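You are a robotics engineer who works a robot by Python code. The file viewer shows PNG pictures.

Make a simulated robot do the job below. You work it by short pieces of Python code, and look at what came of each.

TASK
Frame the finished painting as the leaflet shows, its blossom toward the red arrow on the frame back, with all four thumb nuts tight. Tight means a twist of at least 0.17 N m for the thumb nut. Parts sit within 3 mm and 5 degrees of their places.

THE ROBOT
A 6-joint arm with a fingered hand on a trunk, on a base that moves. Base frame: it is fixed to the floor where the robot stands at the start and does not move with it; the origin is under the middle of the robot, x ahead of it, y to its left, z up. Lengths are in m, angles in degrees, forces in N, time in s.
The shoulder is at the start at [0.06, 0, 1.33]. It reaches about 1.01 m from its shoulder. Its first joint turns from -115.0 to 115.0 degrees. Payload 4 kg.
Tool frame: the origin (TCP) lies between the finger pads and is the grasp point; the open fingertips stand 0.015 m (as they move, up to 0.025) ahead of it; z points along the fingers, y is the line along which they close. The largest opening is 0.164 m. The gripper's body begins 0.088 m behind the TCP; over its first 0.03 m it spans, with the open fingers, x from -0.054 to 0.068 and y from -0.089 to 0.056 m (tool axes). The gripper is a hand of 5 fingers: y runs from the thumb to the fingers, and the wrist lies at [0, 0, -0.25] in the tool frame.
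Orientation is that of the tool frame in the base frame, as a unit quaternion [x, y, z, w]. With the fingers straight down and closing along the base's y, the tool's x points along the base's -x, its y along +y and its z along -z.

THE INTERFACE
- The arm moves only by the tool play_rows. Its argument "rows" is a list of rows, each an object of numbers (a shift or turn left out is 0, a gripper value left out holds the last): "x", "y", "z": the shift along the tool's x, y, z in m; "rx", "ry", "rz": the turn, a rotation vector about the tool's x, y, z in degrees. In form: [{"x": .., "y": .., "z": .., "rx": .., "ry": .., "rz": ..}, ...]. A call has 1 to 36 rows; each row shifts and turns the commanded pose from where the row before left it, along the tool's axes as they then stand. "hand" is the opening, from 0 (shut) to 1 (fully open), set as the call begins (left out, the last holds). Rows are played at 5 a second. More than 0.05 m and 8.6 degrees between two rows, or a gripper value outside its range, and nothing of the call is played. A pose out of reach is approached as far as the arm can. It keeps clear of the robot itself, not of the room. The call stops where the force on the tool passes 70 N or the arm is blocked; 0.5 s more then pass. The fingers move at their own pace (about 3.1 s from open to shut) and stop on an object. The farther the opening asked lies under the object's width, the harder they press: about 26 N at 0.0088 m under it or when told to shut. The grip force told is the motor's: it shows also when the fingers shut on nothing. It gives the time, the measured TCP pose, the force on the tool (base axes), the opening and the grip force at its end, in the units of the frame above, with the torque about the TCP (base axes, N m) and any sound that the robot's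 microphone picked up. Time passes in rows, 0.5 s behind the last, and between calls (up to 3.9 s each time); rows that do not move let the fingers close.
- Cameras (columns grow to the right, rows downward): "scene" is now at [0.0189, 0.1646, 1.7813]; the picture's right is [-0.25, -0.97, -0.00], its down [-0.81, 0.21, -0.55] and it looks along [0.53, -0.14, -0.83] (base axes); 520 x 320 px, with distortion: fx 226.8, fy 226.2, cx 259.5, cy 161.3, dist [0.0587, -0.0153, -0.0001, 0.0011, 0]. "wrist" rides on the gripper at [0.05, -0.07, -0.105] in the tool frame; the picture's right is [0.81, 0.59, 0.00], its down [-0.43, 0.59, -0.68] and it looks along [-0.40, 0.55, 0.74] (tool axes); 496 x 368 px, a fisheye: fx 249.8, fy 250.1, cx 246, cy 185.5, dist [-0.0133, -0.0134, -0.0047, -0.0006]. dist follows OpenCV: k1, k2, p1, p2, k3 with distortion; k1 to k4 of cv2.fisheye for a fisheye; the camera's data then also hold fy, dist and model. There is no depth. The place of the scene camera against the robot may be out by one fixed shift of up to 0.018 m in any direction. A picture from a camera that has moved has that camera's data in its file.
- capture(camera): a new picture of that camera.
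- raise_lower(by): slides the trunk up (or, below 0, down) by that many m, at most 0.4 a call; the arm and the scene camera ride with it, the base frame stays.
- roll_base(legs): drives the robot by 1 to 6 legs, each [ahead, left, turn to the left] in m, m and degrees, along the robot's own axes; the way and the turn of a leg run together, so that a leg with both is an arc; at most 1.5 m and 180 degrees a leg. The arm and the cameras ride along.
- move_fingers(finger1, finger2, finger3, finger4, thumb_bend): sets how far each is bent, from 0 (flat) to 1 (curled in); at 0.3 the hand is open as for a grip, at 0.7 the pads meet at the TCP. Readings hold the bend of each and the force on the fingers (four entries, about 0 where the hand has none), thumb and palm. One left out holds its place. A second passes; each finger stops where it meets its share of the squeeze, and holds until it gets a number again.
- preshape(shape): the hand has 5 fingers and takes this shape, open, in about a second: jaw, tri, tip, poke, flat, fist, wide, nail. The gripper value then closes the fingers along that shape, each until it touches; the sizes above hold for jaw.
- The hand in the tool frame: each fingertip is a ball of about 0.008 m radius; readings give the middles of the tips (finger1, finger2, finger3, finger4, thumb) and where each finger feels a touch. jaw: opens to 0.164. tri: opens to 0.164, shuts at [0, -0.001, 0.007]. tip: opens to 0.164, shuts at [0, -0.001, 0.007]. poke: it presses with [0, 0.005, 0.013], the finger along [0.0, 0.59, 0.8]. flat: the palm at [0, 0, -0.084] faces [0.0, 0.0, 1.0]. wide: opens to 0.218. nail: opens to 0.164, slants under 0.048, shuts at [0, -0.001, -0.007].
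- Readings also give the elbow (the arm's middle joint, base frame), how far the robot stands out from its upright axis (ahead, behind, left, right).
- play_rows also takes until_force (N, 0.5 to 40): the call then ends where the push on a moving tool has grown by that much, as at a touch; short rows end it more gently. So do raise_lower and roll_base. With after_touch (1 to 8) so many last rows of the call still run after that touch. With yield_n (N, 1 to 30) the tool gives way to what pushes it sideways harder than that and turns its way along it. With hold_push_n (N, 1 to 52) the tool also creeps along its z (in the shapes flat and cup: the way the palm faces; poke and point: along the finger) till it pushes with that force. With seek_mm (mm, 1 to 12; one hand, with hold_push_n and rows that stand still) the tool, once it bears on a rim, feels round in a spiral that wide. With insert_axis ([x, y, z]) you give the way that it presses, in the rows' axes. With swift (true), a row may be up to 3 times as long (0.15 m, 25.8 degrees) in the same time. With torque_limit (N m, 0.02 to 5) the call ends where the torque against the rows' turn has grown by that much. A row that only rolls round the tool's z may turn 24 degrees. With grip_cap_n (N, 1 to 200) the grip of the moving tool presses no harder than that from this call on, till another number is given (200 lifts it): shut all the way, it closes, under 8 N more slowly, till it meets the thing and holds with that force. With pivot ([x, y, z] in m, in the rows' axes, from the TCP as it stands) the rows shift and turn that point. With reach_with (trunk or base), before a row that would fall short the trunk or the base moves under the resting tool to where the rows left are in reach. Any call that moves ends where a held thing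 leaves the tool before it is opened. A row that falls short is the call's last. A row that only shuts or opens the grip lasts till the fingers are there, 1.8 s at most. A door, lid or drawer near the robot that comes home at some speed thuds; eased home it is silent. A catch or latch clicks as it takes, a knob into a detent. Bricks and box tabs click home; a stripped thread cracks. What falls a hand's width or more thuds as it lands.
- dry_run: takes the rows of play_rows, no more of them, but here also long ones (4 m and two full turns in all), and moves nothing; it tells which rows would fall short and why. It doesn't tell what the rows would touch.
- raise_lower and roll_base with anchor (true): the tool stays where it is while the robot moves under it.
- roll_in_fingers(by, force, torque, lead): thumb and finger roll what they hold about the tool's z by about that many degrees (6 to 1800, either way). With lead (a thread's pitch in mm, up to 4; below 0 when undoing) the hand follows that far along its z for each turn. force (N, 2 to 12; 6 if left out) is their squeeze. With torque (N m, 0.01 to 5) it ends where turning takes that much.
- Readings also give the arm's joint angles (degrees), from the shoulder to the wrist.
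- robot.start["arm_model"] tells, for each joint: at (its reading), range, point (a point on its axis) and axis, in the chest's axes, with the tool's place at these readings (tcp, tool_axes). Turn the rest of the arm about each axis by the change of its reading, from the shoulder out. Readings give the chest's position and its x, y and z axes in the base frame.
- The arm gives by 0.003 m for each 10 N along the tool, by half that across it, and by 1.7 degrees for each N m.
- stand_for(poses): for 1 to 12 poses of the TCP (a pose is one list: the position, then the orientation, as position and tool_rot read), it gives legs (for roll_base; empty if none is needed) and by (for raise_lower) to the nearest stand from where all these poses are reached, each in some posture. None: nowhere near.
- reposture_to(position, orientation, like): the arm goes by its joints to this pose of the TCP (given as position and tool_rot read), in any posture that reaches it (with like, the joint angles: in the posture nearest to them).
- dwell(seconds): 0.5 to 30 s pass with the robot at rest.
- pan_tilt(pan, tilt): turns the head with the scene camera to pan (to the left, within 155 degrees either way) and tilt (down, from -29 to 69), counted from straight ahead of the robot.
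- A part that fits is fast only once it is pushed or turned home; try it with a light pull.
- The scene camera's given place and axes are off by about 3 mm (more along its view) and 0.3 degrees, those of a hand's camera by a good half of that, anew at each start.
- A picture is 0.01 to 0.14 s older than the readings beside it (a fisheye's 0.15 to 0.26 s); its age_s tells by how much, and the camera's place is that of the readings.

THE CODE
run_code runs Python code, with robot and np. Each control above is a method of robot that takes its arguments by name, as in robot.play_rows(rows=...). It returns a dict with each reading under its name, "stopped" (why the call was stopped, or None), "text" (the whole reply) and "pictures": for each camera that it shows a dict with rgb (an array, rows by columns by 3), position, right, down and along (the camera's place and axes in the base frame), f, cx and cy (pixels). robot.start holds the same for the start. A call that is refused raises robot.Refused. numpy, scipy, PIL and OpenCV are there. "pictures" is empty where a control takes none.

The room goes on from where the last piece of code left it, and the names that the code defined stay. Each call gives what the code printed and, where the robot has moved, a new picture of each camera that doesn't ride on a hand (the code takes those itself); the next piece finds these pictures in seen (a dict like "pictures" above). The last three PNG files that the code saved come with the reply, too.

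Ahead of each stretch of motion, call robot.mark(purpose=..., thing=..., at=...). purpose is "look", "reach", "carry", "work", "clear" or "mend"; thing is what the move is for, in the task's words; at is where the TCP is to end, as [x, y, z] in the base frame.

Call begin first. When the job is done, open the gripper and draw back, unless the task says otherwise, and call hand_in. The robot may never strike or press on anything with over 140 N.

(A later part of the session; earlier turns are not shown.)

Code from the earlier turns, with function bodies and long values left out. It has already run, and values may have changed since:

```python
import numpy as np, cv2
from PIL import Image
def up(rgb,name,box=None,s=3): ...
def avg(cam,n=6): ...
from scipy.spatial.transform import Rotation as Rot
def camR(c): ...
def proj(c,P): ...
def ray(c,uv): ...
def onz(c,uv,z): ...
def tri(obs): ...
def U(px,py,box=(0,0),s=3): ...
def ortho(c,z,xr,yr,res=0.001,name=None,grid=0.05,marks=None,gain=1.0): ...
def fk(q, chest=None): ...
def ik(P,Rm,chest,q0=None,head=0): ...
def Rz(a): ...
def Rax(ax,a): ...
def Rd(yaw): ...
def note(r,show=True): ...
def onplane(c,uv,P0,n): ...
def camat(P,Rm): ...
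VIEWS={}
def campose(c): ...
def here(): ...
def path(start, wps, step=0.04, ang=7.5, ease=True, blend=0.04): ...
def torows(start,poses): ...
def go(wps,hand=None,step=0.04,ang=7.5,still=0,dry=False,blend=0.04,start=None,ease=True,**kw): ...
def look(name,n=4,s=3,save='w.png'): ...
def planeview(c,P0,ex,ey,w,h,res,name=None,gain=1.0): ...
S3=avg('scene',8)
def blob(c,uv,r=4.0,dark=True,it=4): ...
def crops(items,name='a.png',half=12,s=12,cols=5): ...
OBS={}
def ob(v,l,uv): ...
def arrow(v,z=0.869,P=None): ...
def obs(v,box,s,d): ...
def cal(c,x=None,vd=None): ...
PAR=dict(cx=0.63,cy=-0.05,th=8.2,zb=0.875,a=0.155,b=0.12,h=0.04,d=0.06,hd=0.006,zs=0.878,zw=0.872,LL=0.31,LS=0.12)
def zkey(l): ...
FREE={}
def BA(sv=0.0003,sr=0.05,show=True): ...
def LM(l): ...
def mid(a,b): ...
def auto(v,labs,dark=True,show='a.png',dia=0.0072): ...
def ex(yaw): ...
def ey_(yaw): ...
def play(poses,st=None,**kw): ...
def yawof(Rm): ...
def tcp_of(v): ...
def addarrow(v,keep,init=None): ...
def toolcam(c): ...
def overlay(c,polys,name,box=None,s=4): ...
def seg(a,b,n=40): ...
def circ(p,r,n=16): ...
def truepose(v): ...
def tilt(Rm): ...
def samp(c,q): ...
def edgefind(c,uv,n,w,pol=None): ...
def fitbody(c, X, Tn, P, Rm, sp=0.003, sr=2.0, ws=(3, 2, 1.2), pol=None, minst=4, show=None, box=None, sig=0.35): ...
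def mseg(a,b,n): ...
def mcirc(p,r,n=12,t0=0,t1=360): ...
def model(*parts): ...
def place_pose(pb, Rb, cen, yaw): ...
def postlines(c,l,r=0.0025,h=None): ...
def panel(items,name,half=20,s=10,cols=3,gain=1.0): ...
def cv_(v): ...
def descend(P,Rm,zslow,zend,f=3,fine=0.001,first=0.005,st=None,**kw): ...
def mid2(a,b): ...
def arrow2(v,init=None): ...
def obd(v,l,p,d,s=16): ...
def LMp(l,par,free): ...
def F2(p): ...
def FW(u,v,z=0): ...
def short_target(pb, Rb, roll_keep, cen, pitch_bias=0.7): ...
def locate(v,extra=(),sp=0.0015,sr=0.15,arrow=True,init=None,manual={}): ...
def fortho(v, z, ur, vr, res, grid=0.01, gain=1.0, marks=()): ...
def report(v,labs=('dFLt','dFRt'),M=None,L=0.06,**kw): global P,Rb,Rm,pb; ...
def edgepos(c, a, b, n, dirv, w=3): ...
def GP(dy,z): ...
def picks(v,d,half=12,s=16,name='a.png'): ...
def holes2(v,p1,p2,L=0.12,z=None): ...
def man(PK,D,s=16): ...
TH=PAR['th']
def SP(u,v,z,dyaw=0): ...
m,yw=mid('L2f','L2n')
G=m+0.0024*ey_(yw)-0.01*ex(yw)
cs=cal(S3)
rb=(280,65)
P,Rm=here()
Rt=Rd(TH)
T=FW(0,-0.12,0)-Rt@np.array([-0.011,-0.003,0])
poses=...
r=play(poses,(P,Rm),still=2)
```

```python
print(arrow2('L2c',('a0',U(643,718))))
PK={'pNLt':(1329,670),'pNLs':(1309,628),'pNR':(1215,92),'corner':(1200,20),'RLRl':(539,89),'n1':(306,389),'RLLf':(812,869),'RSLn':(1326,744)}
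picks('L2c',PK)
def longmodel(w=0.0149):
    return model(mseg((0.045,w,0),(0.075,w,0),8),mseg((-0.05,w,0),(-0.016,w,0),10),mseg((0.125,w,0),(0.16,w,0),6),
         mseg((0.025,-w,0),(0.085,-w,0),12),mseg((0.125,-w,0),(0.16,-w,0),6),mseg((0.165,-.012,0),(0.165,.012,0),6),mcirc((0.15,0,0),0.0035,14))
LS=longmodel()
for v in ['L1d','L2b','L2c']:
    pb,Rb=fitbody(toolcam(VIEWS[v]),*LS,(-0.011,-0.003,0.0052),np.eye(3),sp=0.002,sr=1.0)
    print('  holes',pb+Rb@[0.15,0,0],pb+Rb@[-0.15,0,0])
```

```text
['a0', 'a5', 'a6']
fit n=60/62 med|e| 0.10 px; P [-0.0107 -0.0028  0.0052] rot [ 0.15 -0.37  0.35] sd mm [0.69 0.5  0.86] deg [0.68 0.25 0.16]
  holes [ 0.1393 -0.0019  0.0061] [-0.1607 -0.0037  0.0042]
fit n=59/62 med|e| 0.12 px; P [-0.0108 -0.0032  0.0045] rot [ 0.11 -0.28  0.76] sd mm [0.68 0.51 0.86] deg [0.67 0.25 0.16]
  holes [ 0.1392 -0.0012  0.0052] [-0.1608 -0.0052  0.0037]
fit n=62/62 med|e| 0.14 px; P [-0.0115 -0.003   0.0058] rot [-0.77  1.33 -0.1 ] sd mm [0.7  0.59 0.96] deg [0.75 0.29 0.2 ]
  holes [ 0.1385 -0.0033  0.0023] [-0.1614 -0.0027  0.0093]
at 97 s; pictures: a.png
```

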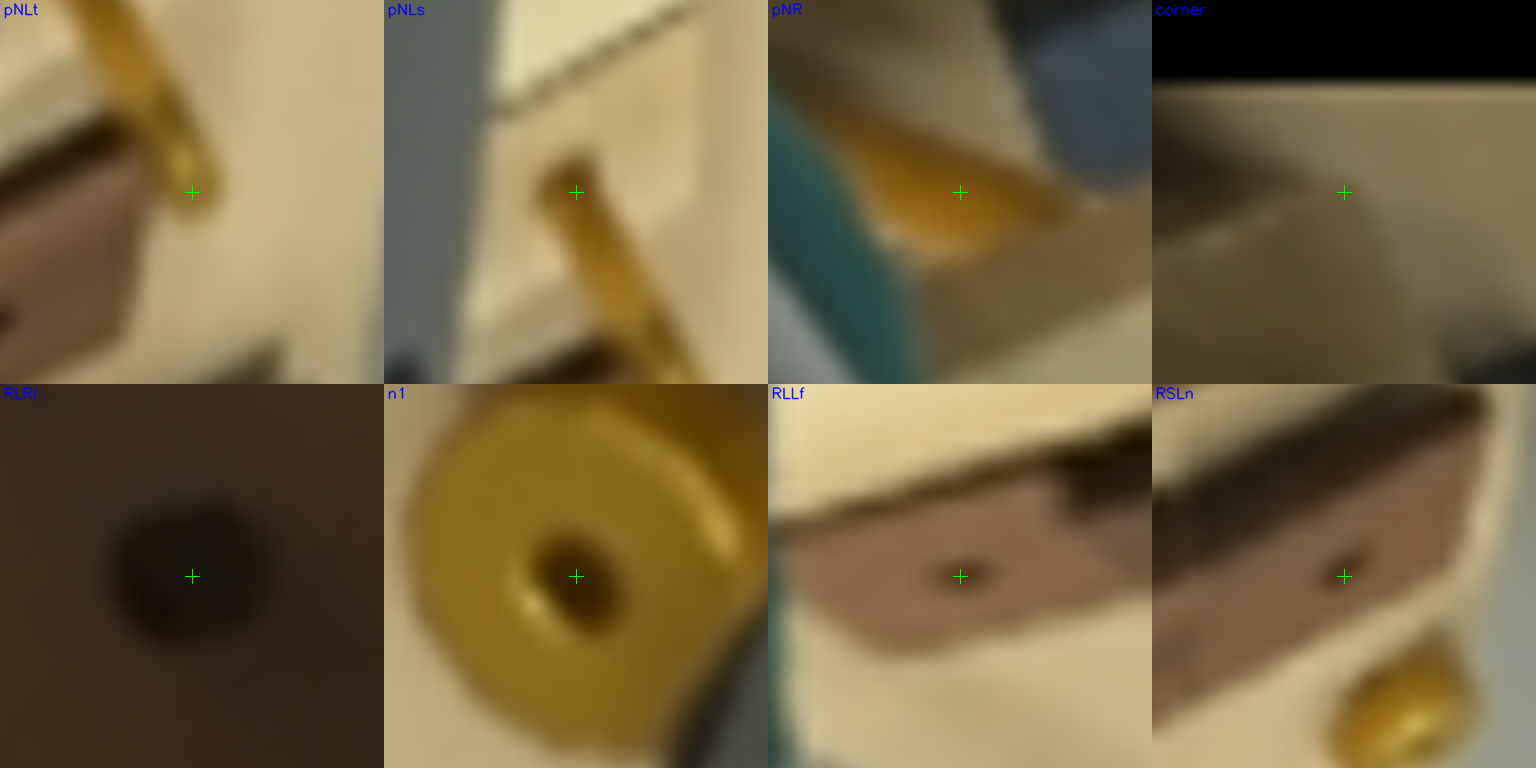

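```python
FREE['cNR']=FW(-0.165,-0.135,0)
P,Rm=locate('L2c',arrow=False,manual=man(PK,{'pNLt':(2,2),'pNLs':(-10,-12),'RLLf':(2,-1),'RSLn':(0,-4)})|{'cNR':np.array(U(*PK['corner']))+np.array([2,-8])/16})
cc=cv_('L2c')
print('back edge',edgepos(cc,FW(-0.09,-0.135),FW(0.02,-0.135),10,ey_(TH),2.5))
panel([('pNR',cc,(LM('pNRb')+LM('pNRt'))/2,postlines(cc,'pNR'))],'a.png',half=22,s=14,cols=1,gain=1.3)
for h,l in zip(([0.15,0,0.0087],[-0.15,0,0.0087]),('pNRt','pFRt')): print('  ',l,((F2(P+Rm@(pb+Rb@h))-F2(LM(l)))*1e3).round(2))
tc=toolcam(VIEWS['L2c']); z0=0.0055
print('end',edgepos(tc,[0.156,-0.014,z0],[0.156,0.01,z0],6,[1,0,0]), 'hole',onz(tc,blob(tc,U(1357,150),8),z0))
print('+y',edgepos(tc,[-0.07,0.012,z0],[-0.03,0.012,z0],5,[0,1,0]),edgepos(tc,[0.035,0.012,z0],[0.07,0.012,z0],5,[0,1,0]),edgepos(tc,[0.125,0.012,z0],[0.15,0.012,z0],4,[0,1,0]))
print('-y',edgepos(tc,[-0.044,-0.018,z0],[-0.032,-0.018,z0],4,[0,1,0],2),edgepos(tc,[0.02,-0.018,z0],[0.075,-0.018,z0],6,[0,1,0],2),edgepos(tc,[0.12,-0.018,z0],[0.15,-0.018,z0],4,[0,1,0],2))
```

```text
L2c res {'a0': 0.35, 'a5': 0.12, 'a6': 0.08, 'pNLt': 0.62, 'pNLs': 0.79, 'RLLf': 0.3, 'RSLn': 0.44, 'cNR': 0.19} vd [0.7 0.5 0.5] [-0.26 -0.09  0.07] sd [0.64 0.41 0.51]
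  pose [ 0.6227 -0.1811  0.9587] yaw 8.49 tilt [-0.25 -0.22]
back edge [-0.15 -0.36 -0.45 -0.42 -0.43 -0.57 -0.63 -0.39 -0.33 -1.59]
   pNRt [ 1.06 -3.18 28.72]
   pFRt [ 0.92 -1.4  22.71]
end [-1.52  0.71  0.67  0.73  0.87  0.99] hole [ 0.141  -0.0013  0.0055]
+y [-0.9  -0.89 -1.02 -0.73 -0.55] [0.45 0.8  0.78 1.06 1.05] [2.15 1.88 1.92 2.32]
-y [-0.14  0.08 -0.13 -0.43] [0.61 0.69 0.17 0.32 0.5  0.87] [ 0.91  0.95  1.09 -1.34]
at 97 s; pictures: a.png
```

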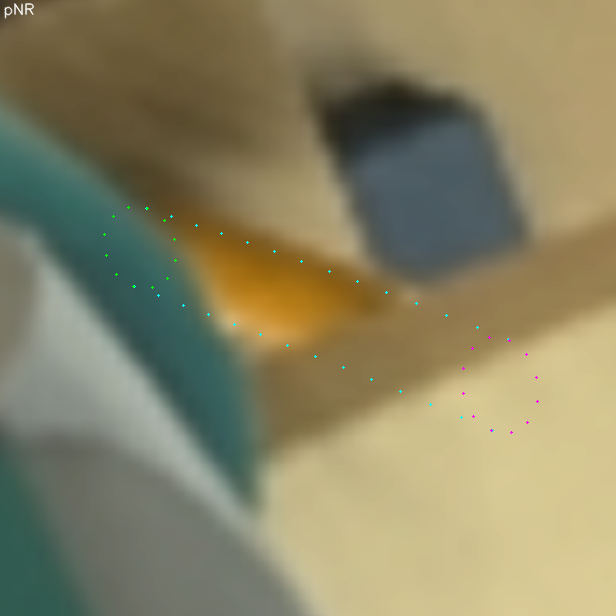

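```python
pb=np.array([-0.0118,-0.0029,0.0059]); Rb=Rot.from_rotvec(np.radians([0,1.5,-0.22])).as_matrix()
def LP(u,v,z,dyaw=0,pitch=0,t=0.0087):
    # pitch<0: near (+x) end lower
    Rt=Rd(TH+dyaw)@Rax([0,1,0],pitch)@Rb.T; return FW(u,v,z)-Rt@(pb+Rb@[0,0,t]),Rt
HP=PAR['h']
go([LP(0,-0.12,HP+0.005,0,-0.4)],start=(P,Rm),step=0.007,ang=1,still=2)
c=look('L2d')
```

```text
t=98.8 P [0.6202, -0.1787, 0.9349] z [ 0.026  0.008 -1.   ] y [-0.142  0.99   0.004] F [0.6, 0.9, -0.4] T [0.04, 0.03, 0.03] w 0.0298 g 11.9 stop None
   > mean force: [0.37, 0.48, -0.58]
   > touch: [-, [0.0138, 0.0122, 0.0056], [-0.0126, 0.012, 0.0061], -, [-0.0002, -0.0184, 0.0069]]
   > joints allow a turn about the tool's z of: [290.0, -50.0]
   cam-TCP [ 0.6201 -0.1785  0.935 ] err mm [-0.6  0.6 -2.7] deg [ 0.35  0.44 -0.14]
at 99 s; pictures: scene, w.png
```

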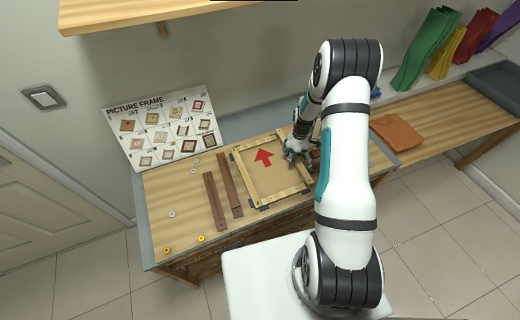

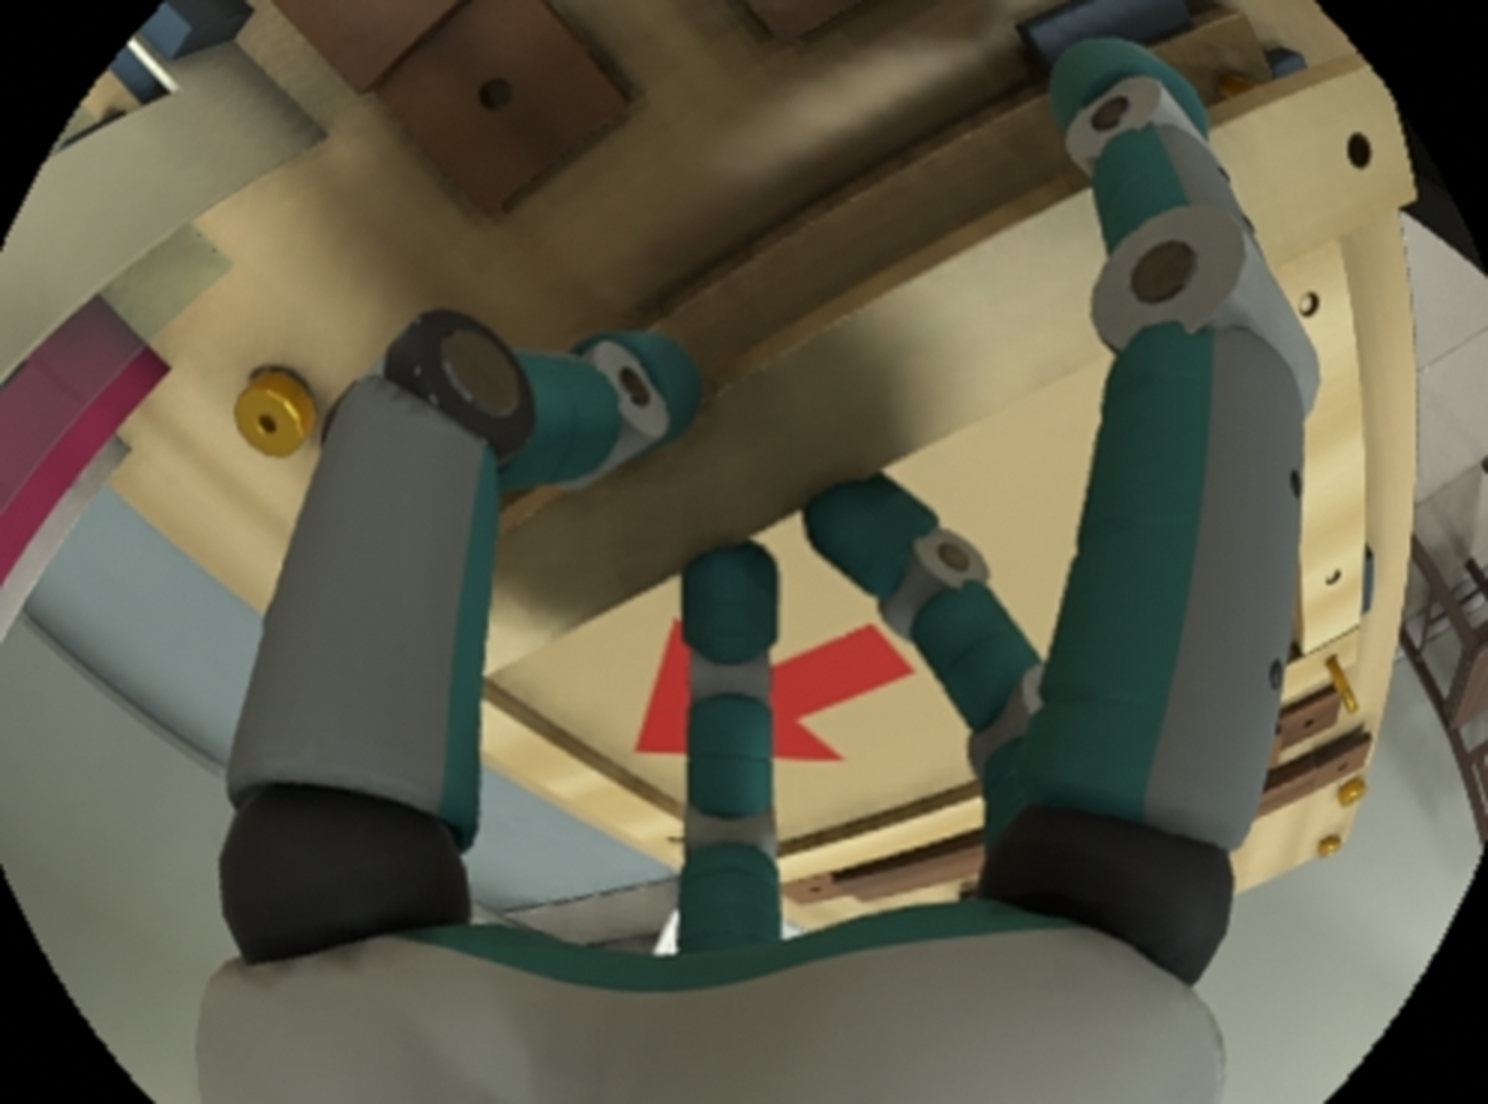

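```python
def track(v,ref,labs,size=0.007,search=0.004,res=0.00025):
    out={}
    for l in labs:
        z=LM(l)[2]; c0=cv_(ref); c1=cv_(v); p0=onz(c0,OBS[(ref,l)],z); p1=LM(l)
        n=int(size/res); k=int(search/res)
        def patch(c,p,n):
            a=np.arange(-n,n+1)*res; A,B=np.meshgrid(a,a); uv=proj(c,np.stack([p[0]+A.ravel(),p[1]+B.ravel(),np.full(A.size,z)],1))
            return samp(c,uv.reshape(A.shape+(2,)))
        M=cv2.matchTemplate(patch(c1,p1,n+k),patch(c0,p0,n),cv2.TM_CCOEFF_NORMED)
        M=cv2.resize(M,None,fx=4,fy=4,interpolation=cv2.INTER_CUBIC); j,i=np.unravel_index(M.argmax(),M.shape)
        d=(np.array([i,j])+0.5)/4-0.5-k; q=p1+np.r_[d*res,0]
        if M.max()>0.75: out[l]=proj(c1,q)[0]
        else: print('  weak',l,round(float(M.max()),2))
    return out
ob('L2c','RLRl',blob(VIEWS['L2c'],U(539,89),7)); FREE['RLRl']=onz(cv_('L2c'),OBS[('L2c','RLRl')],0.8775)
ob('L2c','n1',U(306,389)); FREE['n1']=onz(cv_('L2c'),OBS[('L2c','n1')],0.880)
print(arrow2('L2d',('a0',U(636,751))))
P,Rm=locate('L2d',arrow=False)
P,Rm=locate('L2d',arrow=False,manual=track('L2d','L2c',['cNR','RLLf','RSLn','pNLt']))
cc=cv_('L2d')
print('back edge',edgepos(cc,FW(-0.09,-0.135),FW(0.01,-0.135),10,ey_(TH),2.5))
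panel([('pNR',cc,LM('pNRb'),postlines(cc,'pNR')),('pNL',cc,LM('pNLs'),postlines(cc,'pNL'))],'a.png',half=22,s=14,cols=2,gain=1.3)
pb2,Rb2=fitbody(toolcam(VIEWS['L2d']),*LS,pb,Rb,sp=0.002,sr=1.0)
for pb_,Rb_ in ((pb,Rb),(pb2,Rb2)):
  for h,l in zip(([0.15,0,0.0087],[-0.15,0,0.0087]),('pNRt','pFRt')): print('  ',l,((F2(P+Rm@(pb_+Rb_@h))-F2(LM(l)))*1e3).round(2))
```

```text
['a0', 'a3', 'a4', 'a5', 'a6']
L2d res {'a0': 0.21, 'a3': 0.04, 'a4': 0.02, 'a5': 0.01, 'a6': 0.24} vd [ 0.2  1.8 -0.1] [-0.01 -0.05  0.04] sd [0.59 0.84 0.77]
  pose [ 0.6204 -0.1767  0.9349] yaw 7.92 tilt [ 0.61 -1.49]
L2d res {'a0': 0.38, 'a3': 0.29, 'a4': 0.14, 'a5': 0.15, 'a6': 0.26, 'cNR': 0.64, 'RLLf': 0.08, 'RSLn': 0.34, 'pNLt': 0.29} vd [0.1 0.8 0.5] [-0.04 -0.14  0.14] sd [0.49 0.47 0.43]
  pose [ 0.6203 -0.1777  0.9355] yaw 8.01 tilt [ 0.58 -1.58]
back edge [-0.57 -0.38 -0.39 -0.39 -0.63 -0.37 -0.22 -0.53 -0.25  0.81]
fit n=62/62 med|e| 0.15 px; P [-0.0112 -0.0031  0.0058] rot [-1.05 -0.06  0.14] sd mm [0.72 0.6  0.99] deg [0.81 0.28 0.19]
   pNRt [-0.26  1.57  2.34]
   pFRt [-0.34  1.52  3.12]
   pNRt [-0.83  1.86  2.25]
   pFRt [-0.91  1.23  3.35]
at 99 s; pictures: a.png
```

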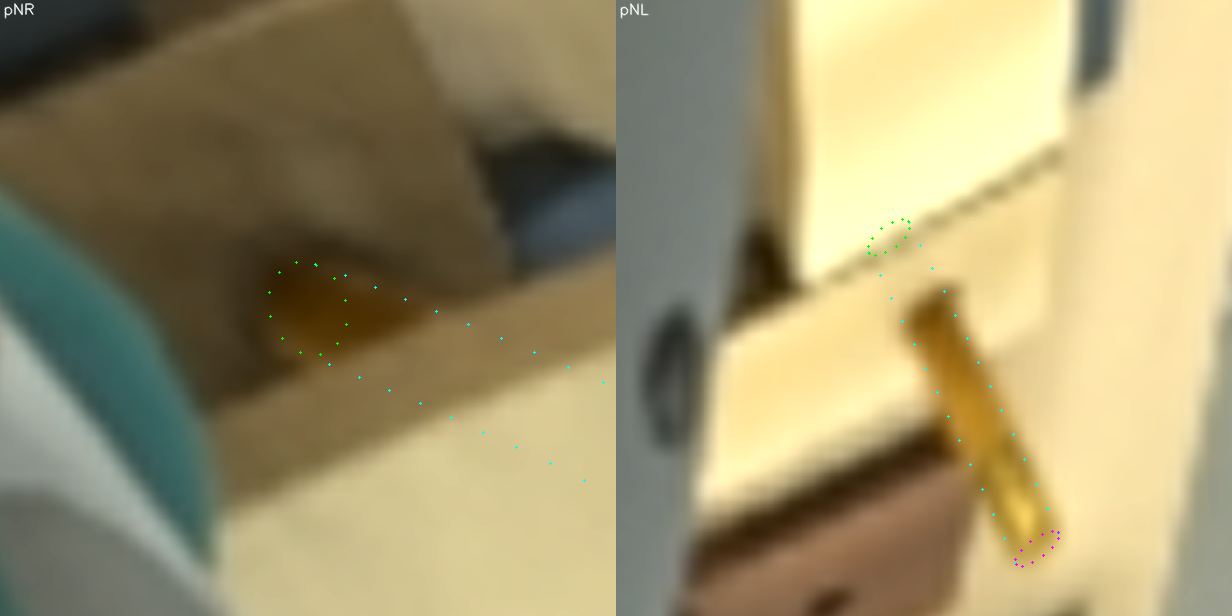

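```python
D=0.0004*ex(TH)-0.0017*ey_(TH)
poses=[(P+D*0.6,Rm),(P+D,Rm),(P+D,Rm)]+[(P+D-[0,0,0.0015*k],Rm) for k in range(1,10)]
r=play(poses,(P,Rm),until_force=3,still=2)
c=look('L2e')
pb2,Rb2=fitbody(toolcam(c),*LS,pb,Rb,sp=0.002,sr=2.0)
```

```text
t=101.8 P [0.62, -0.1813, 0.9223] z [ 0.027  0.01  -1.   ] y [-0.14   0.99   0.006] F [0.1, 0.6, 0.5] T [0.0, 0.02, -0.01] w 0.0298 g 11.7 stop None
   > mean force: [0.06, 0.08, -0.58]
   > touch: [-, [0.0143, 0.012, 0.0057], [-0.0126, 0.0117, 0.0062], -, [0.0001, -0.0177, 0.0073]]
   > joints allow a turn about the tool's z of: [290.0, -50.0]
   cam-TCP [ 0.6208 -0.1796  0.9226] yaw 7.88
fit n=59/62 med|e| 0.19 px; P [-0.0116 -0.0032  0.0054] rot [-0.58 -0.66 -0.15] sd mm [0.9  0.68 1.16] deg [1.02 0.32 0.21]
at 102 s; pictures: scene, w.png
```

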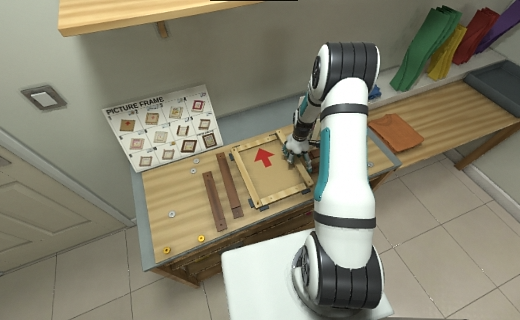

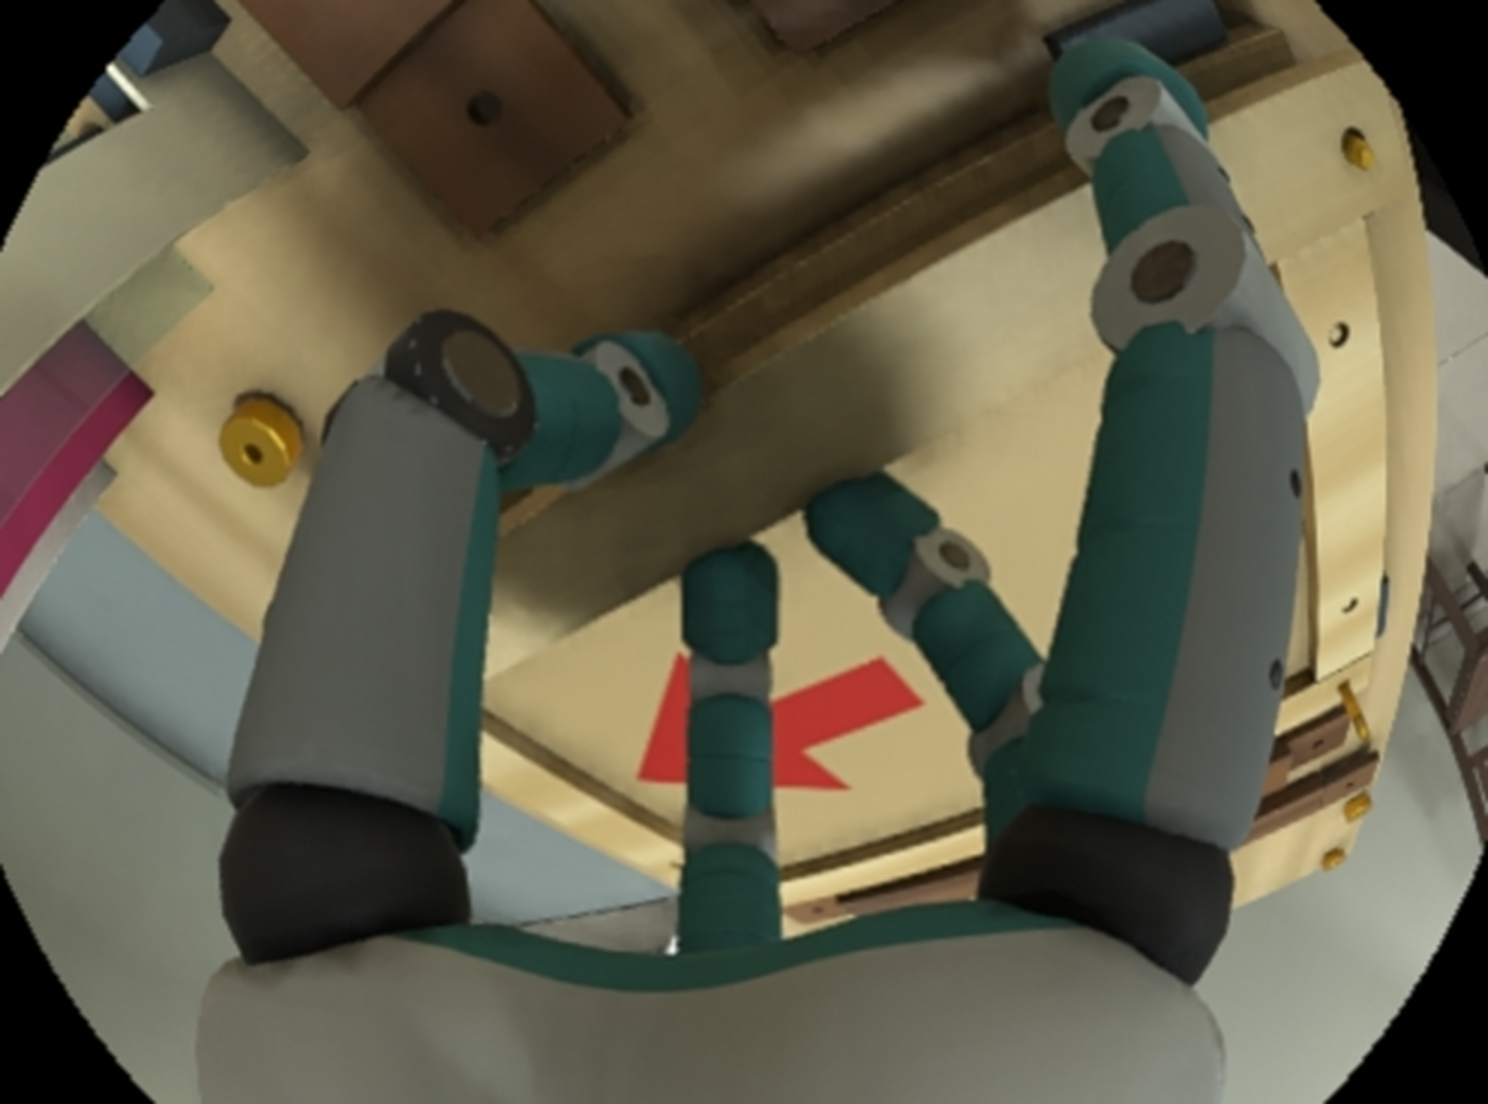

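```python
st=here(); P,Rm=st; D=-0.0004*ey_(TH)
R1=Rax(ey_(TH),0.5)@Rm
poses=[(P+D-[0,0,z],R1) for z in [0.004,0.008,0.012,0.0145,0.0165,0.0185,0.0205,0.0225]+list(np.arange(0.0235,0.030,0.001))]
r=play(poses,st,until_force=3.5)
c=look('L2f_')
```

```text
t=105.0 P [0.6218, -0.18, 0.8954] z [ 0.027  0.01  -1.   ] y [-0.14   0.99   0.006] F [-0.6, -0.4, 0.0] T [0.02, 0.07, 0.03] w 0.0301 g 11.6 stop stopped in row 14: the force on the tool changed by as much as was asked; the commanded pose now lies on the row's line, as far along as the tool got
   > touch: [-, [0.0137, 0.0133, 0.0081], [-0.0132, 0.0123, 0.0056], -, [0.0004, -0.0177, 0.0065]]
   > joints allow a turn about the tool's z of: [290.0, -50.0]
   > stopped in row 14: the force on the tool changed by as much as was asked; the commanded pose now lies on the row's line, as far along as the tool got
   cam-TCP [ 0.6214 -0.1797  0.8978] yaw 7.98
at 105 s; pictures: scene, w.png
```

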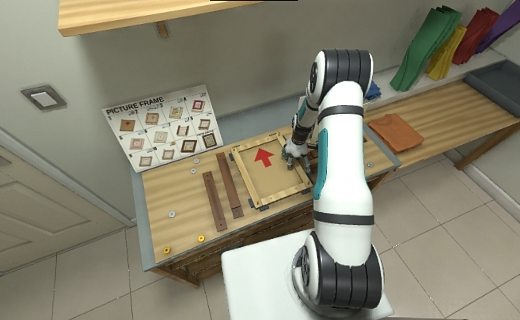

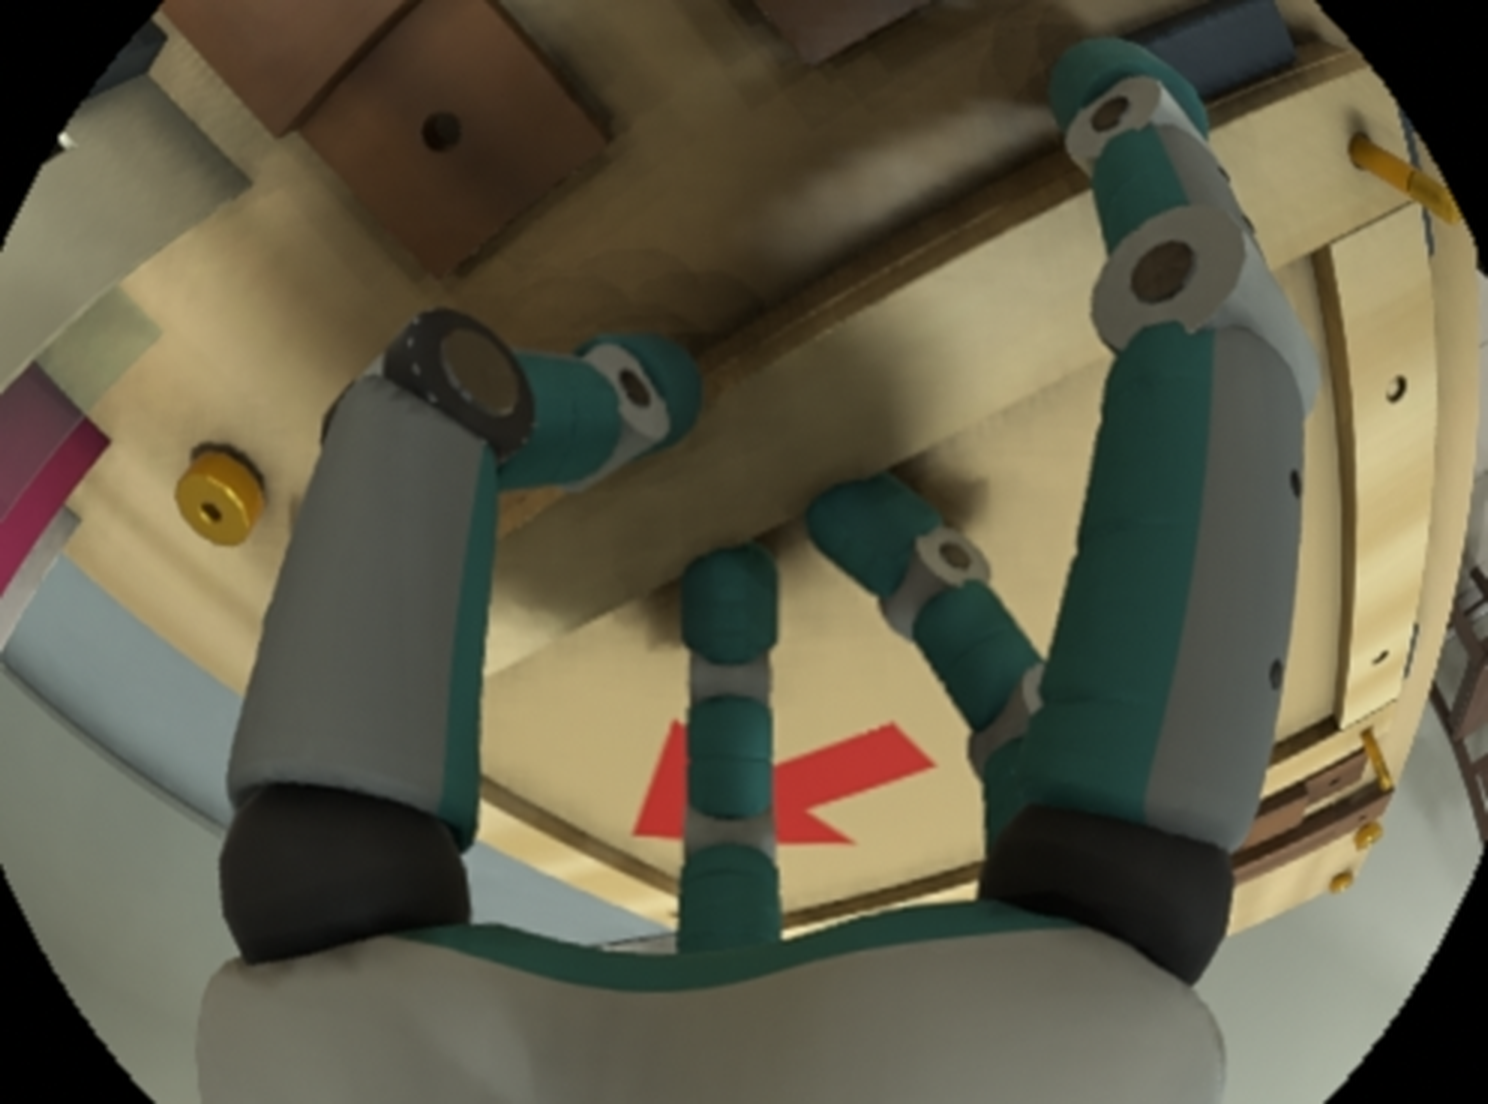

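```python
tc=toolcam(VIEWS['L2f_'])
print('thumb DIP',onplane(tc,U(633,386),np.array([0.008,0,0]),np.array([1.,0,0])),'PIP',onplane(tc,U(480,372),np.array([0.010,0,0]),np.array([1.,0,0])))
n2=np.array([0.81,-0.588,0]); print('f2 DIP',onplane(tc,U(955,557),0.008*n2,n2))
Rr=Rd(TH-90)
def Rtilt(yaw,a): return Rd(yaw)@Rax([1,0,0],a)
print(Rtilt(TH-180,20)[:,2])
for dz in (0,0.05):
  ch=np.array([0.099,-0.33,1.33+dz]); print(ch)
  for n,P_,R_,q0 in [('paint',FW(0.183,-0.362,0.192),Rr,None),('lift',FW(0.183,-0.362,0.25),Rr,None),('out',FW(0.183,-0.05,0.25),Rr,None),('stand',FW(0,0.095,0.205),Rd(TH-180),[-30,50,0,90,0,50,100]),('end',FW(0,-0.11,0.025),Rtilt(TH-180,18),[-20,50,0,90,0,50,100]),('endL',FW(0,0.11,0.025),Rtilt(TH,30),[-40,50,0,90,0,50,-50]),('pFL',LM('pFLt')+[0,0,0.02],Rr,None)]:
    print('  ',n,ik(P_,R_,ch,q0 or [0,50,0,90,0,50,0]))
```

```text
thumb DIP [ 0.008  -0.0343 -0.0129] PIP [ 0.01   -0.0556 -0.0414]
f2 DIP [ 0.0302  0.028  -0.0076]
[-0.0491  0.3385 -0.9397]
[ 0.099 -0.33   1.33 ]
   paint (array([  5.3,  58.1,   0. ,  60.5,   0. ,  61.4, -13.6]), np.True_, 0.0, array([ 0.477, -0.359,  1.484]))
   lift (array([  5.3,  53.7,   0. ,  59.8,   0. ,  66.5, -13.6]), np.True_, 0.0, array([ 0.464, -0.358,  1.508]))
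   out (array([-20.7,  53.1,   0. ,  60.8,   0. ,  66.1,  12.5]), np.True_, 0.0, array([ 0.444, -0.221,  1.511]))
   stand (array([-39.2,  38.3,   0. ,  94.4,   0. ,  47.3, 120.9]), np.True_, 0.0, array([ 0.351, -0.172,  1.583]))
   end (array([ -9.7,  53.8,   0. , 104.8,  42.3,  27.4,  52.6]), np.True_, 0.0, array([ 0.461, -0.278,  1.507]))
   endL (array([-49.8,  73.9,   0. ,  62.7, -24.1,  66.3, -34.2]), np.True_, 0.0, array([ 0.384, -0.062,  1.391]))
   pFL (array([-34.7,  77.4,   0. ,  44.5,   0. ,  58.1,  26.5]), np.True_, 0.0, array([ 0.448, -0.128,  1.369]))
[ 0.099 -0.33   1.38 ]
   paint (array([  5.3,  62.7,   0. ,  59.7,   0. ,  57.7, -13.6]), np.True_, 0.0, array([ 0.488, -0.36 ,  1.508]))
   lift (array([  5.3,  57.5,   0. ,  60.5,   0. ,  62.1, -13.6]), np.True_, 0.0, array([ 0.475, -0.359,  1.538]))
   out (array([-20.7,  56.9,   0. ,  61.6,   0. ,  61.6,  12.5]), np.True_, 0.0, array([ 0.454, -0.217,  1.541]))
   stand (array([-39.2,  43.5,   0. ,  94. ,   0.1,  42.5, 120.9]), np.True_, 0.0, array([ 0.368, -0.158,  1.609]))
   end (array([ -9.7,  61.1,   0. , 100.6,  46.7,  25.1,  47.6]), np.True_, 0.0, array([ 0.481, -0.274,  1.517]))
   endL (array([-49.8,  81.1,   0. ,  56.5, -24.3,  65.4, -33.8]), np.True_, 0.0, array([ 0.387, -0.059,  1.396]))
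   pFL (array([-34.7,  84.9,   0. ,  37.7,   0. ,  57.4,  26.5]), np.True_, 0.0, array([ 0.45 , -0.127,  1.373]))
at 105 s; pictures: none, as the robot has not moved
```

```python
robot.mark(purpose='clear',thing='second long spacer strip',at=list(FW(-0.02,-0.10,0.20)))
r=note(robot.play_rows(rows=[dict(z=0.0)]*2,hand=0.26))
P,Rm=here()
go([(P+[0,0,0.05],Rm),(FW(-0.02,-0.10,0.20),Rd(-5))],step=0.035,still=2)
c=look('pk1')
print(arrow2('pk1'))
P,Rm=locate('pk1',arrow=False)
Image.fromarray(fortho('pk1',0.0087,(-0.18,0.18),(-0.16,0.16),0.0003,grid=0.015)).save('a.png')
```

```text
t=106.7 P [0.6216, -0.1805, 0.8954] z [ 0.027  0.01  -1.   ] y [-0.138  0.99   0.006] F [1.2, 0.5, 0.3] T [0.0, -0.01, 0.0] w 0.0438 g 0.1 stop None
   > mean force: [0.02, 0.0, 0.47]
   > joints allow a turn about the tool's z of: [290.0, -50.0]
t=108.7 P [0.6109, -0.1644, 1.0818] z [-0.    -0.002 -1.   ] y [ 0.084  0.996 -0.002] F [-0.9, -0.4, 0.9] T [0.01, 0.0, -0.03] w 0.0437 g 0.1 stop None
   > mean force: [0.16, -0.03, 0.27]
   > joints allow a turn about the tool's z of: [270.0, -70.0]
   cam-TCP [ 0.6117 -0.1624  1.0825] err mm [ 1.3  1.  -0.1] deg [ 0.13 -0.04 -0.03]
['a0', 'a1', 'a2', 'a3', 'a4', 'a5', 'a6']
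pk1 res {'a0': 0.11, 'a1': 0.36, 'a2': 0.1, 'a3': 0.14, 'a4': 0.07, 'a5': 0.08, 'a6': 0.06} vd [ 0.7  0.6 -0.8] [-0.01 -0.03  0.08] sd [0.86 0.85 1.06]
  pose [ 0.6123 -0.1618  1.0817] yaw -4.95 tilt [ 0.12 -0.07]
at 109 s; pictures: scene, w.png, a.png
```

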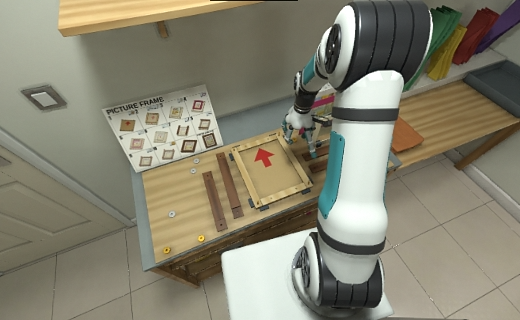

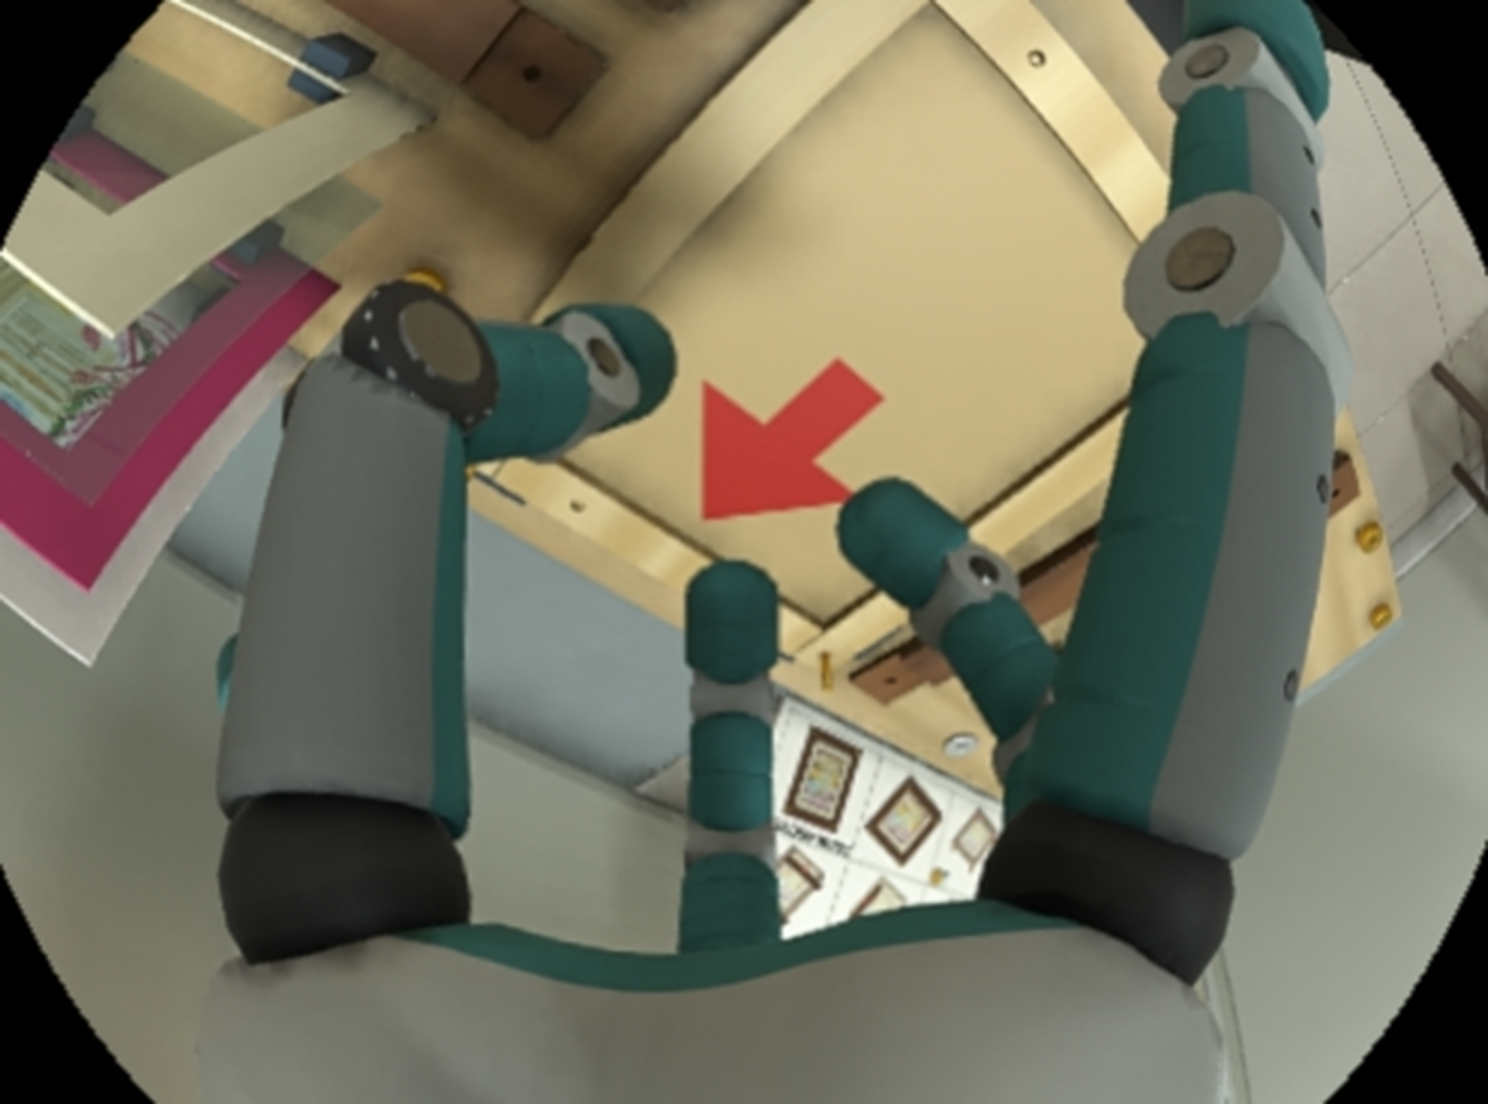

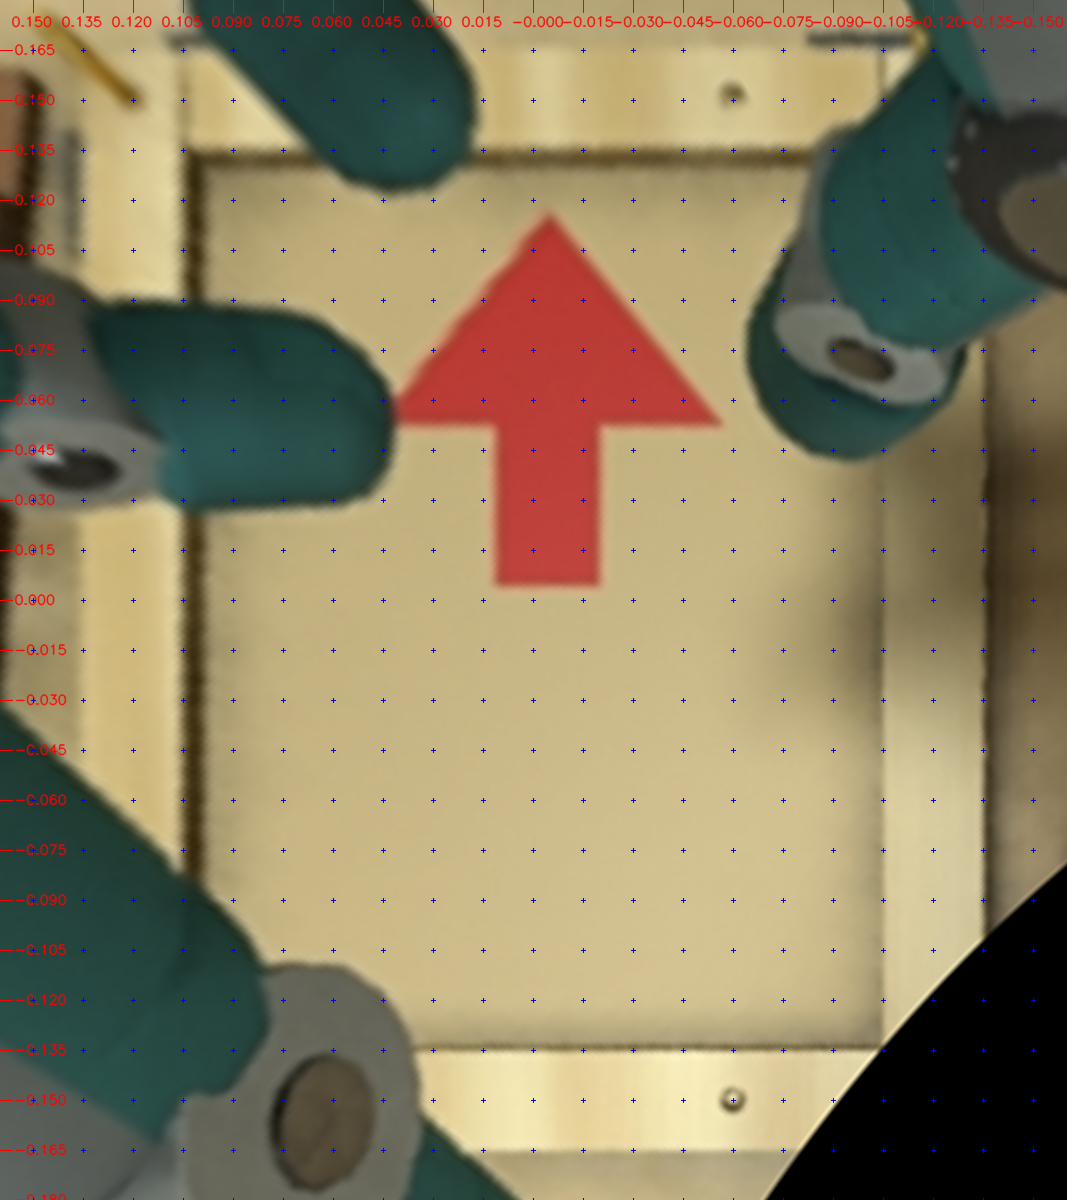

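```python
Rr=Rd(TH-90)
robot.mark(purpose='reach',thing='finished painting in the rack',at=list(FW(0.183,-0.362,0.19)))
go([(FW(0.0,-0.08,0.235),Rd(-20)),(FW(0.06,-0.06,0.255),Rr)],step=0.035,start=(P,Rm))
r=note(robot.roll_base(legs=[[0.041,-0.297,0]]))
print(r['robot x, y, heading'],r['chest position'])
S4=avg('scene',8); VIEWS['S4']=S4
c=look('rk1')
up(S4['rgb'],'a.png',None,3)
```

```text
t=111.7 P [0.6839, -0.1139, 1.1377] z [-0.008 -0.001 -1.   ] y [ 0.99   0.14  -0.008] F [0.2, 0.5, -0.5] T [0.0, 0.03, 0.0] w 0.0437 g 0.0 stop None
   > joints allow a turn about the tool's z of: [180.0, -150.0]
   cam-TCP [ 0.6855 -0.1129  1.1367] err mm [ 1.7 -0.6 -0.8] deg [-0.16  0.35 -0.27]
t=114.2 P [0.7252, -0.4106, 1.1354] z [-0.007 -0.002 -1.   ] y [ 0.99   0.144 -0.007] F [-1.0, 0.6, -0.2] T [0.03, -0.02, -0.02] w 0.0437 g 0.1 stop None
[0.096, -0.3267, 0.2] [0.0985, -0.3284, 1.3288]
at 114 s; pictures: scene, w.png, a.png
```

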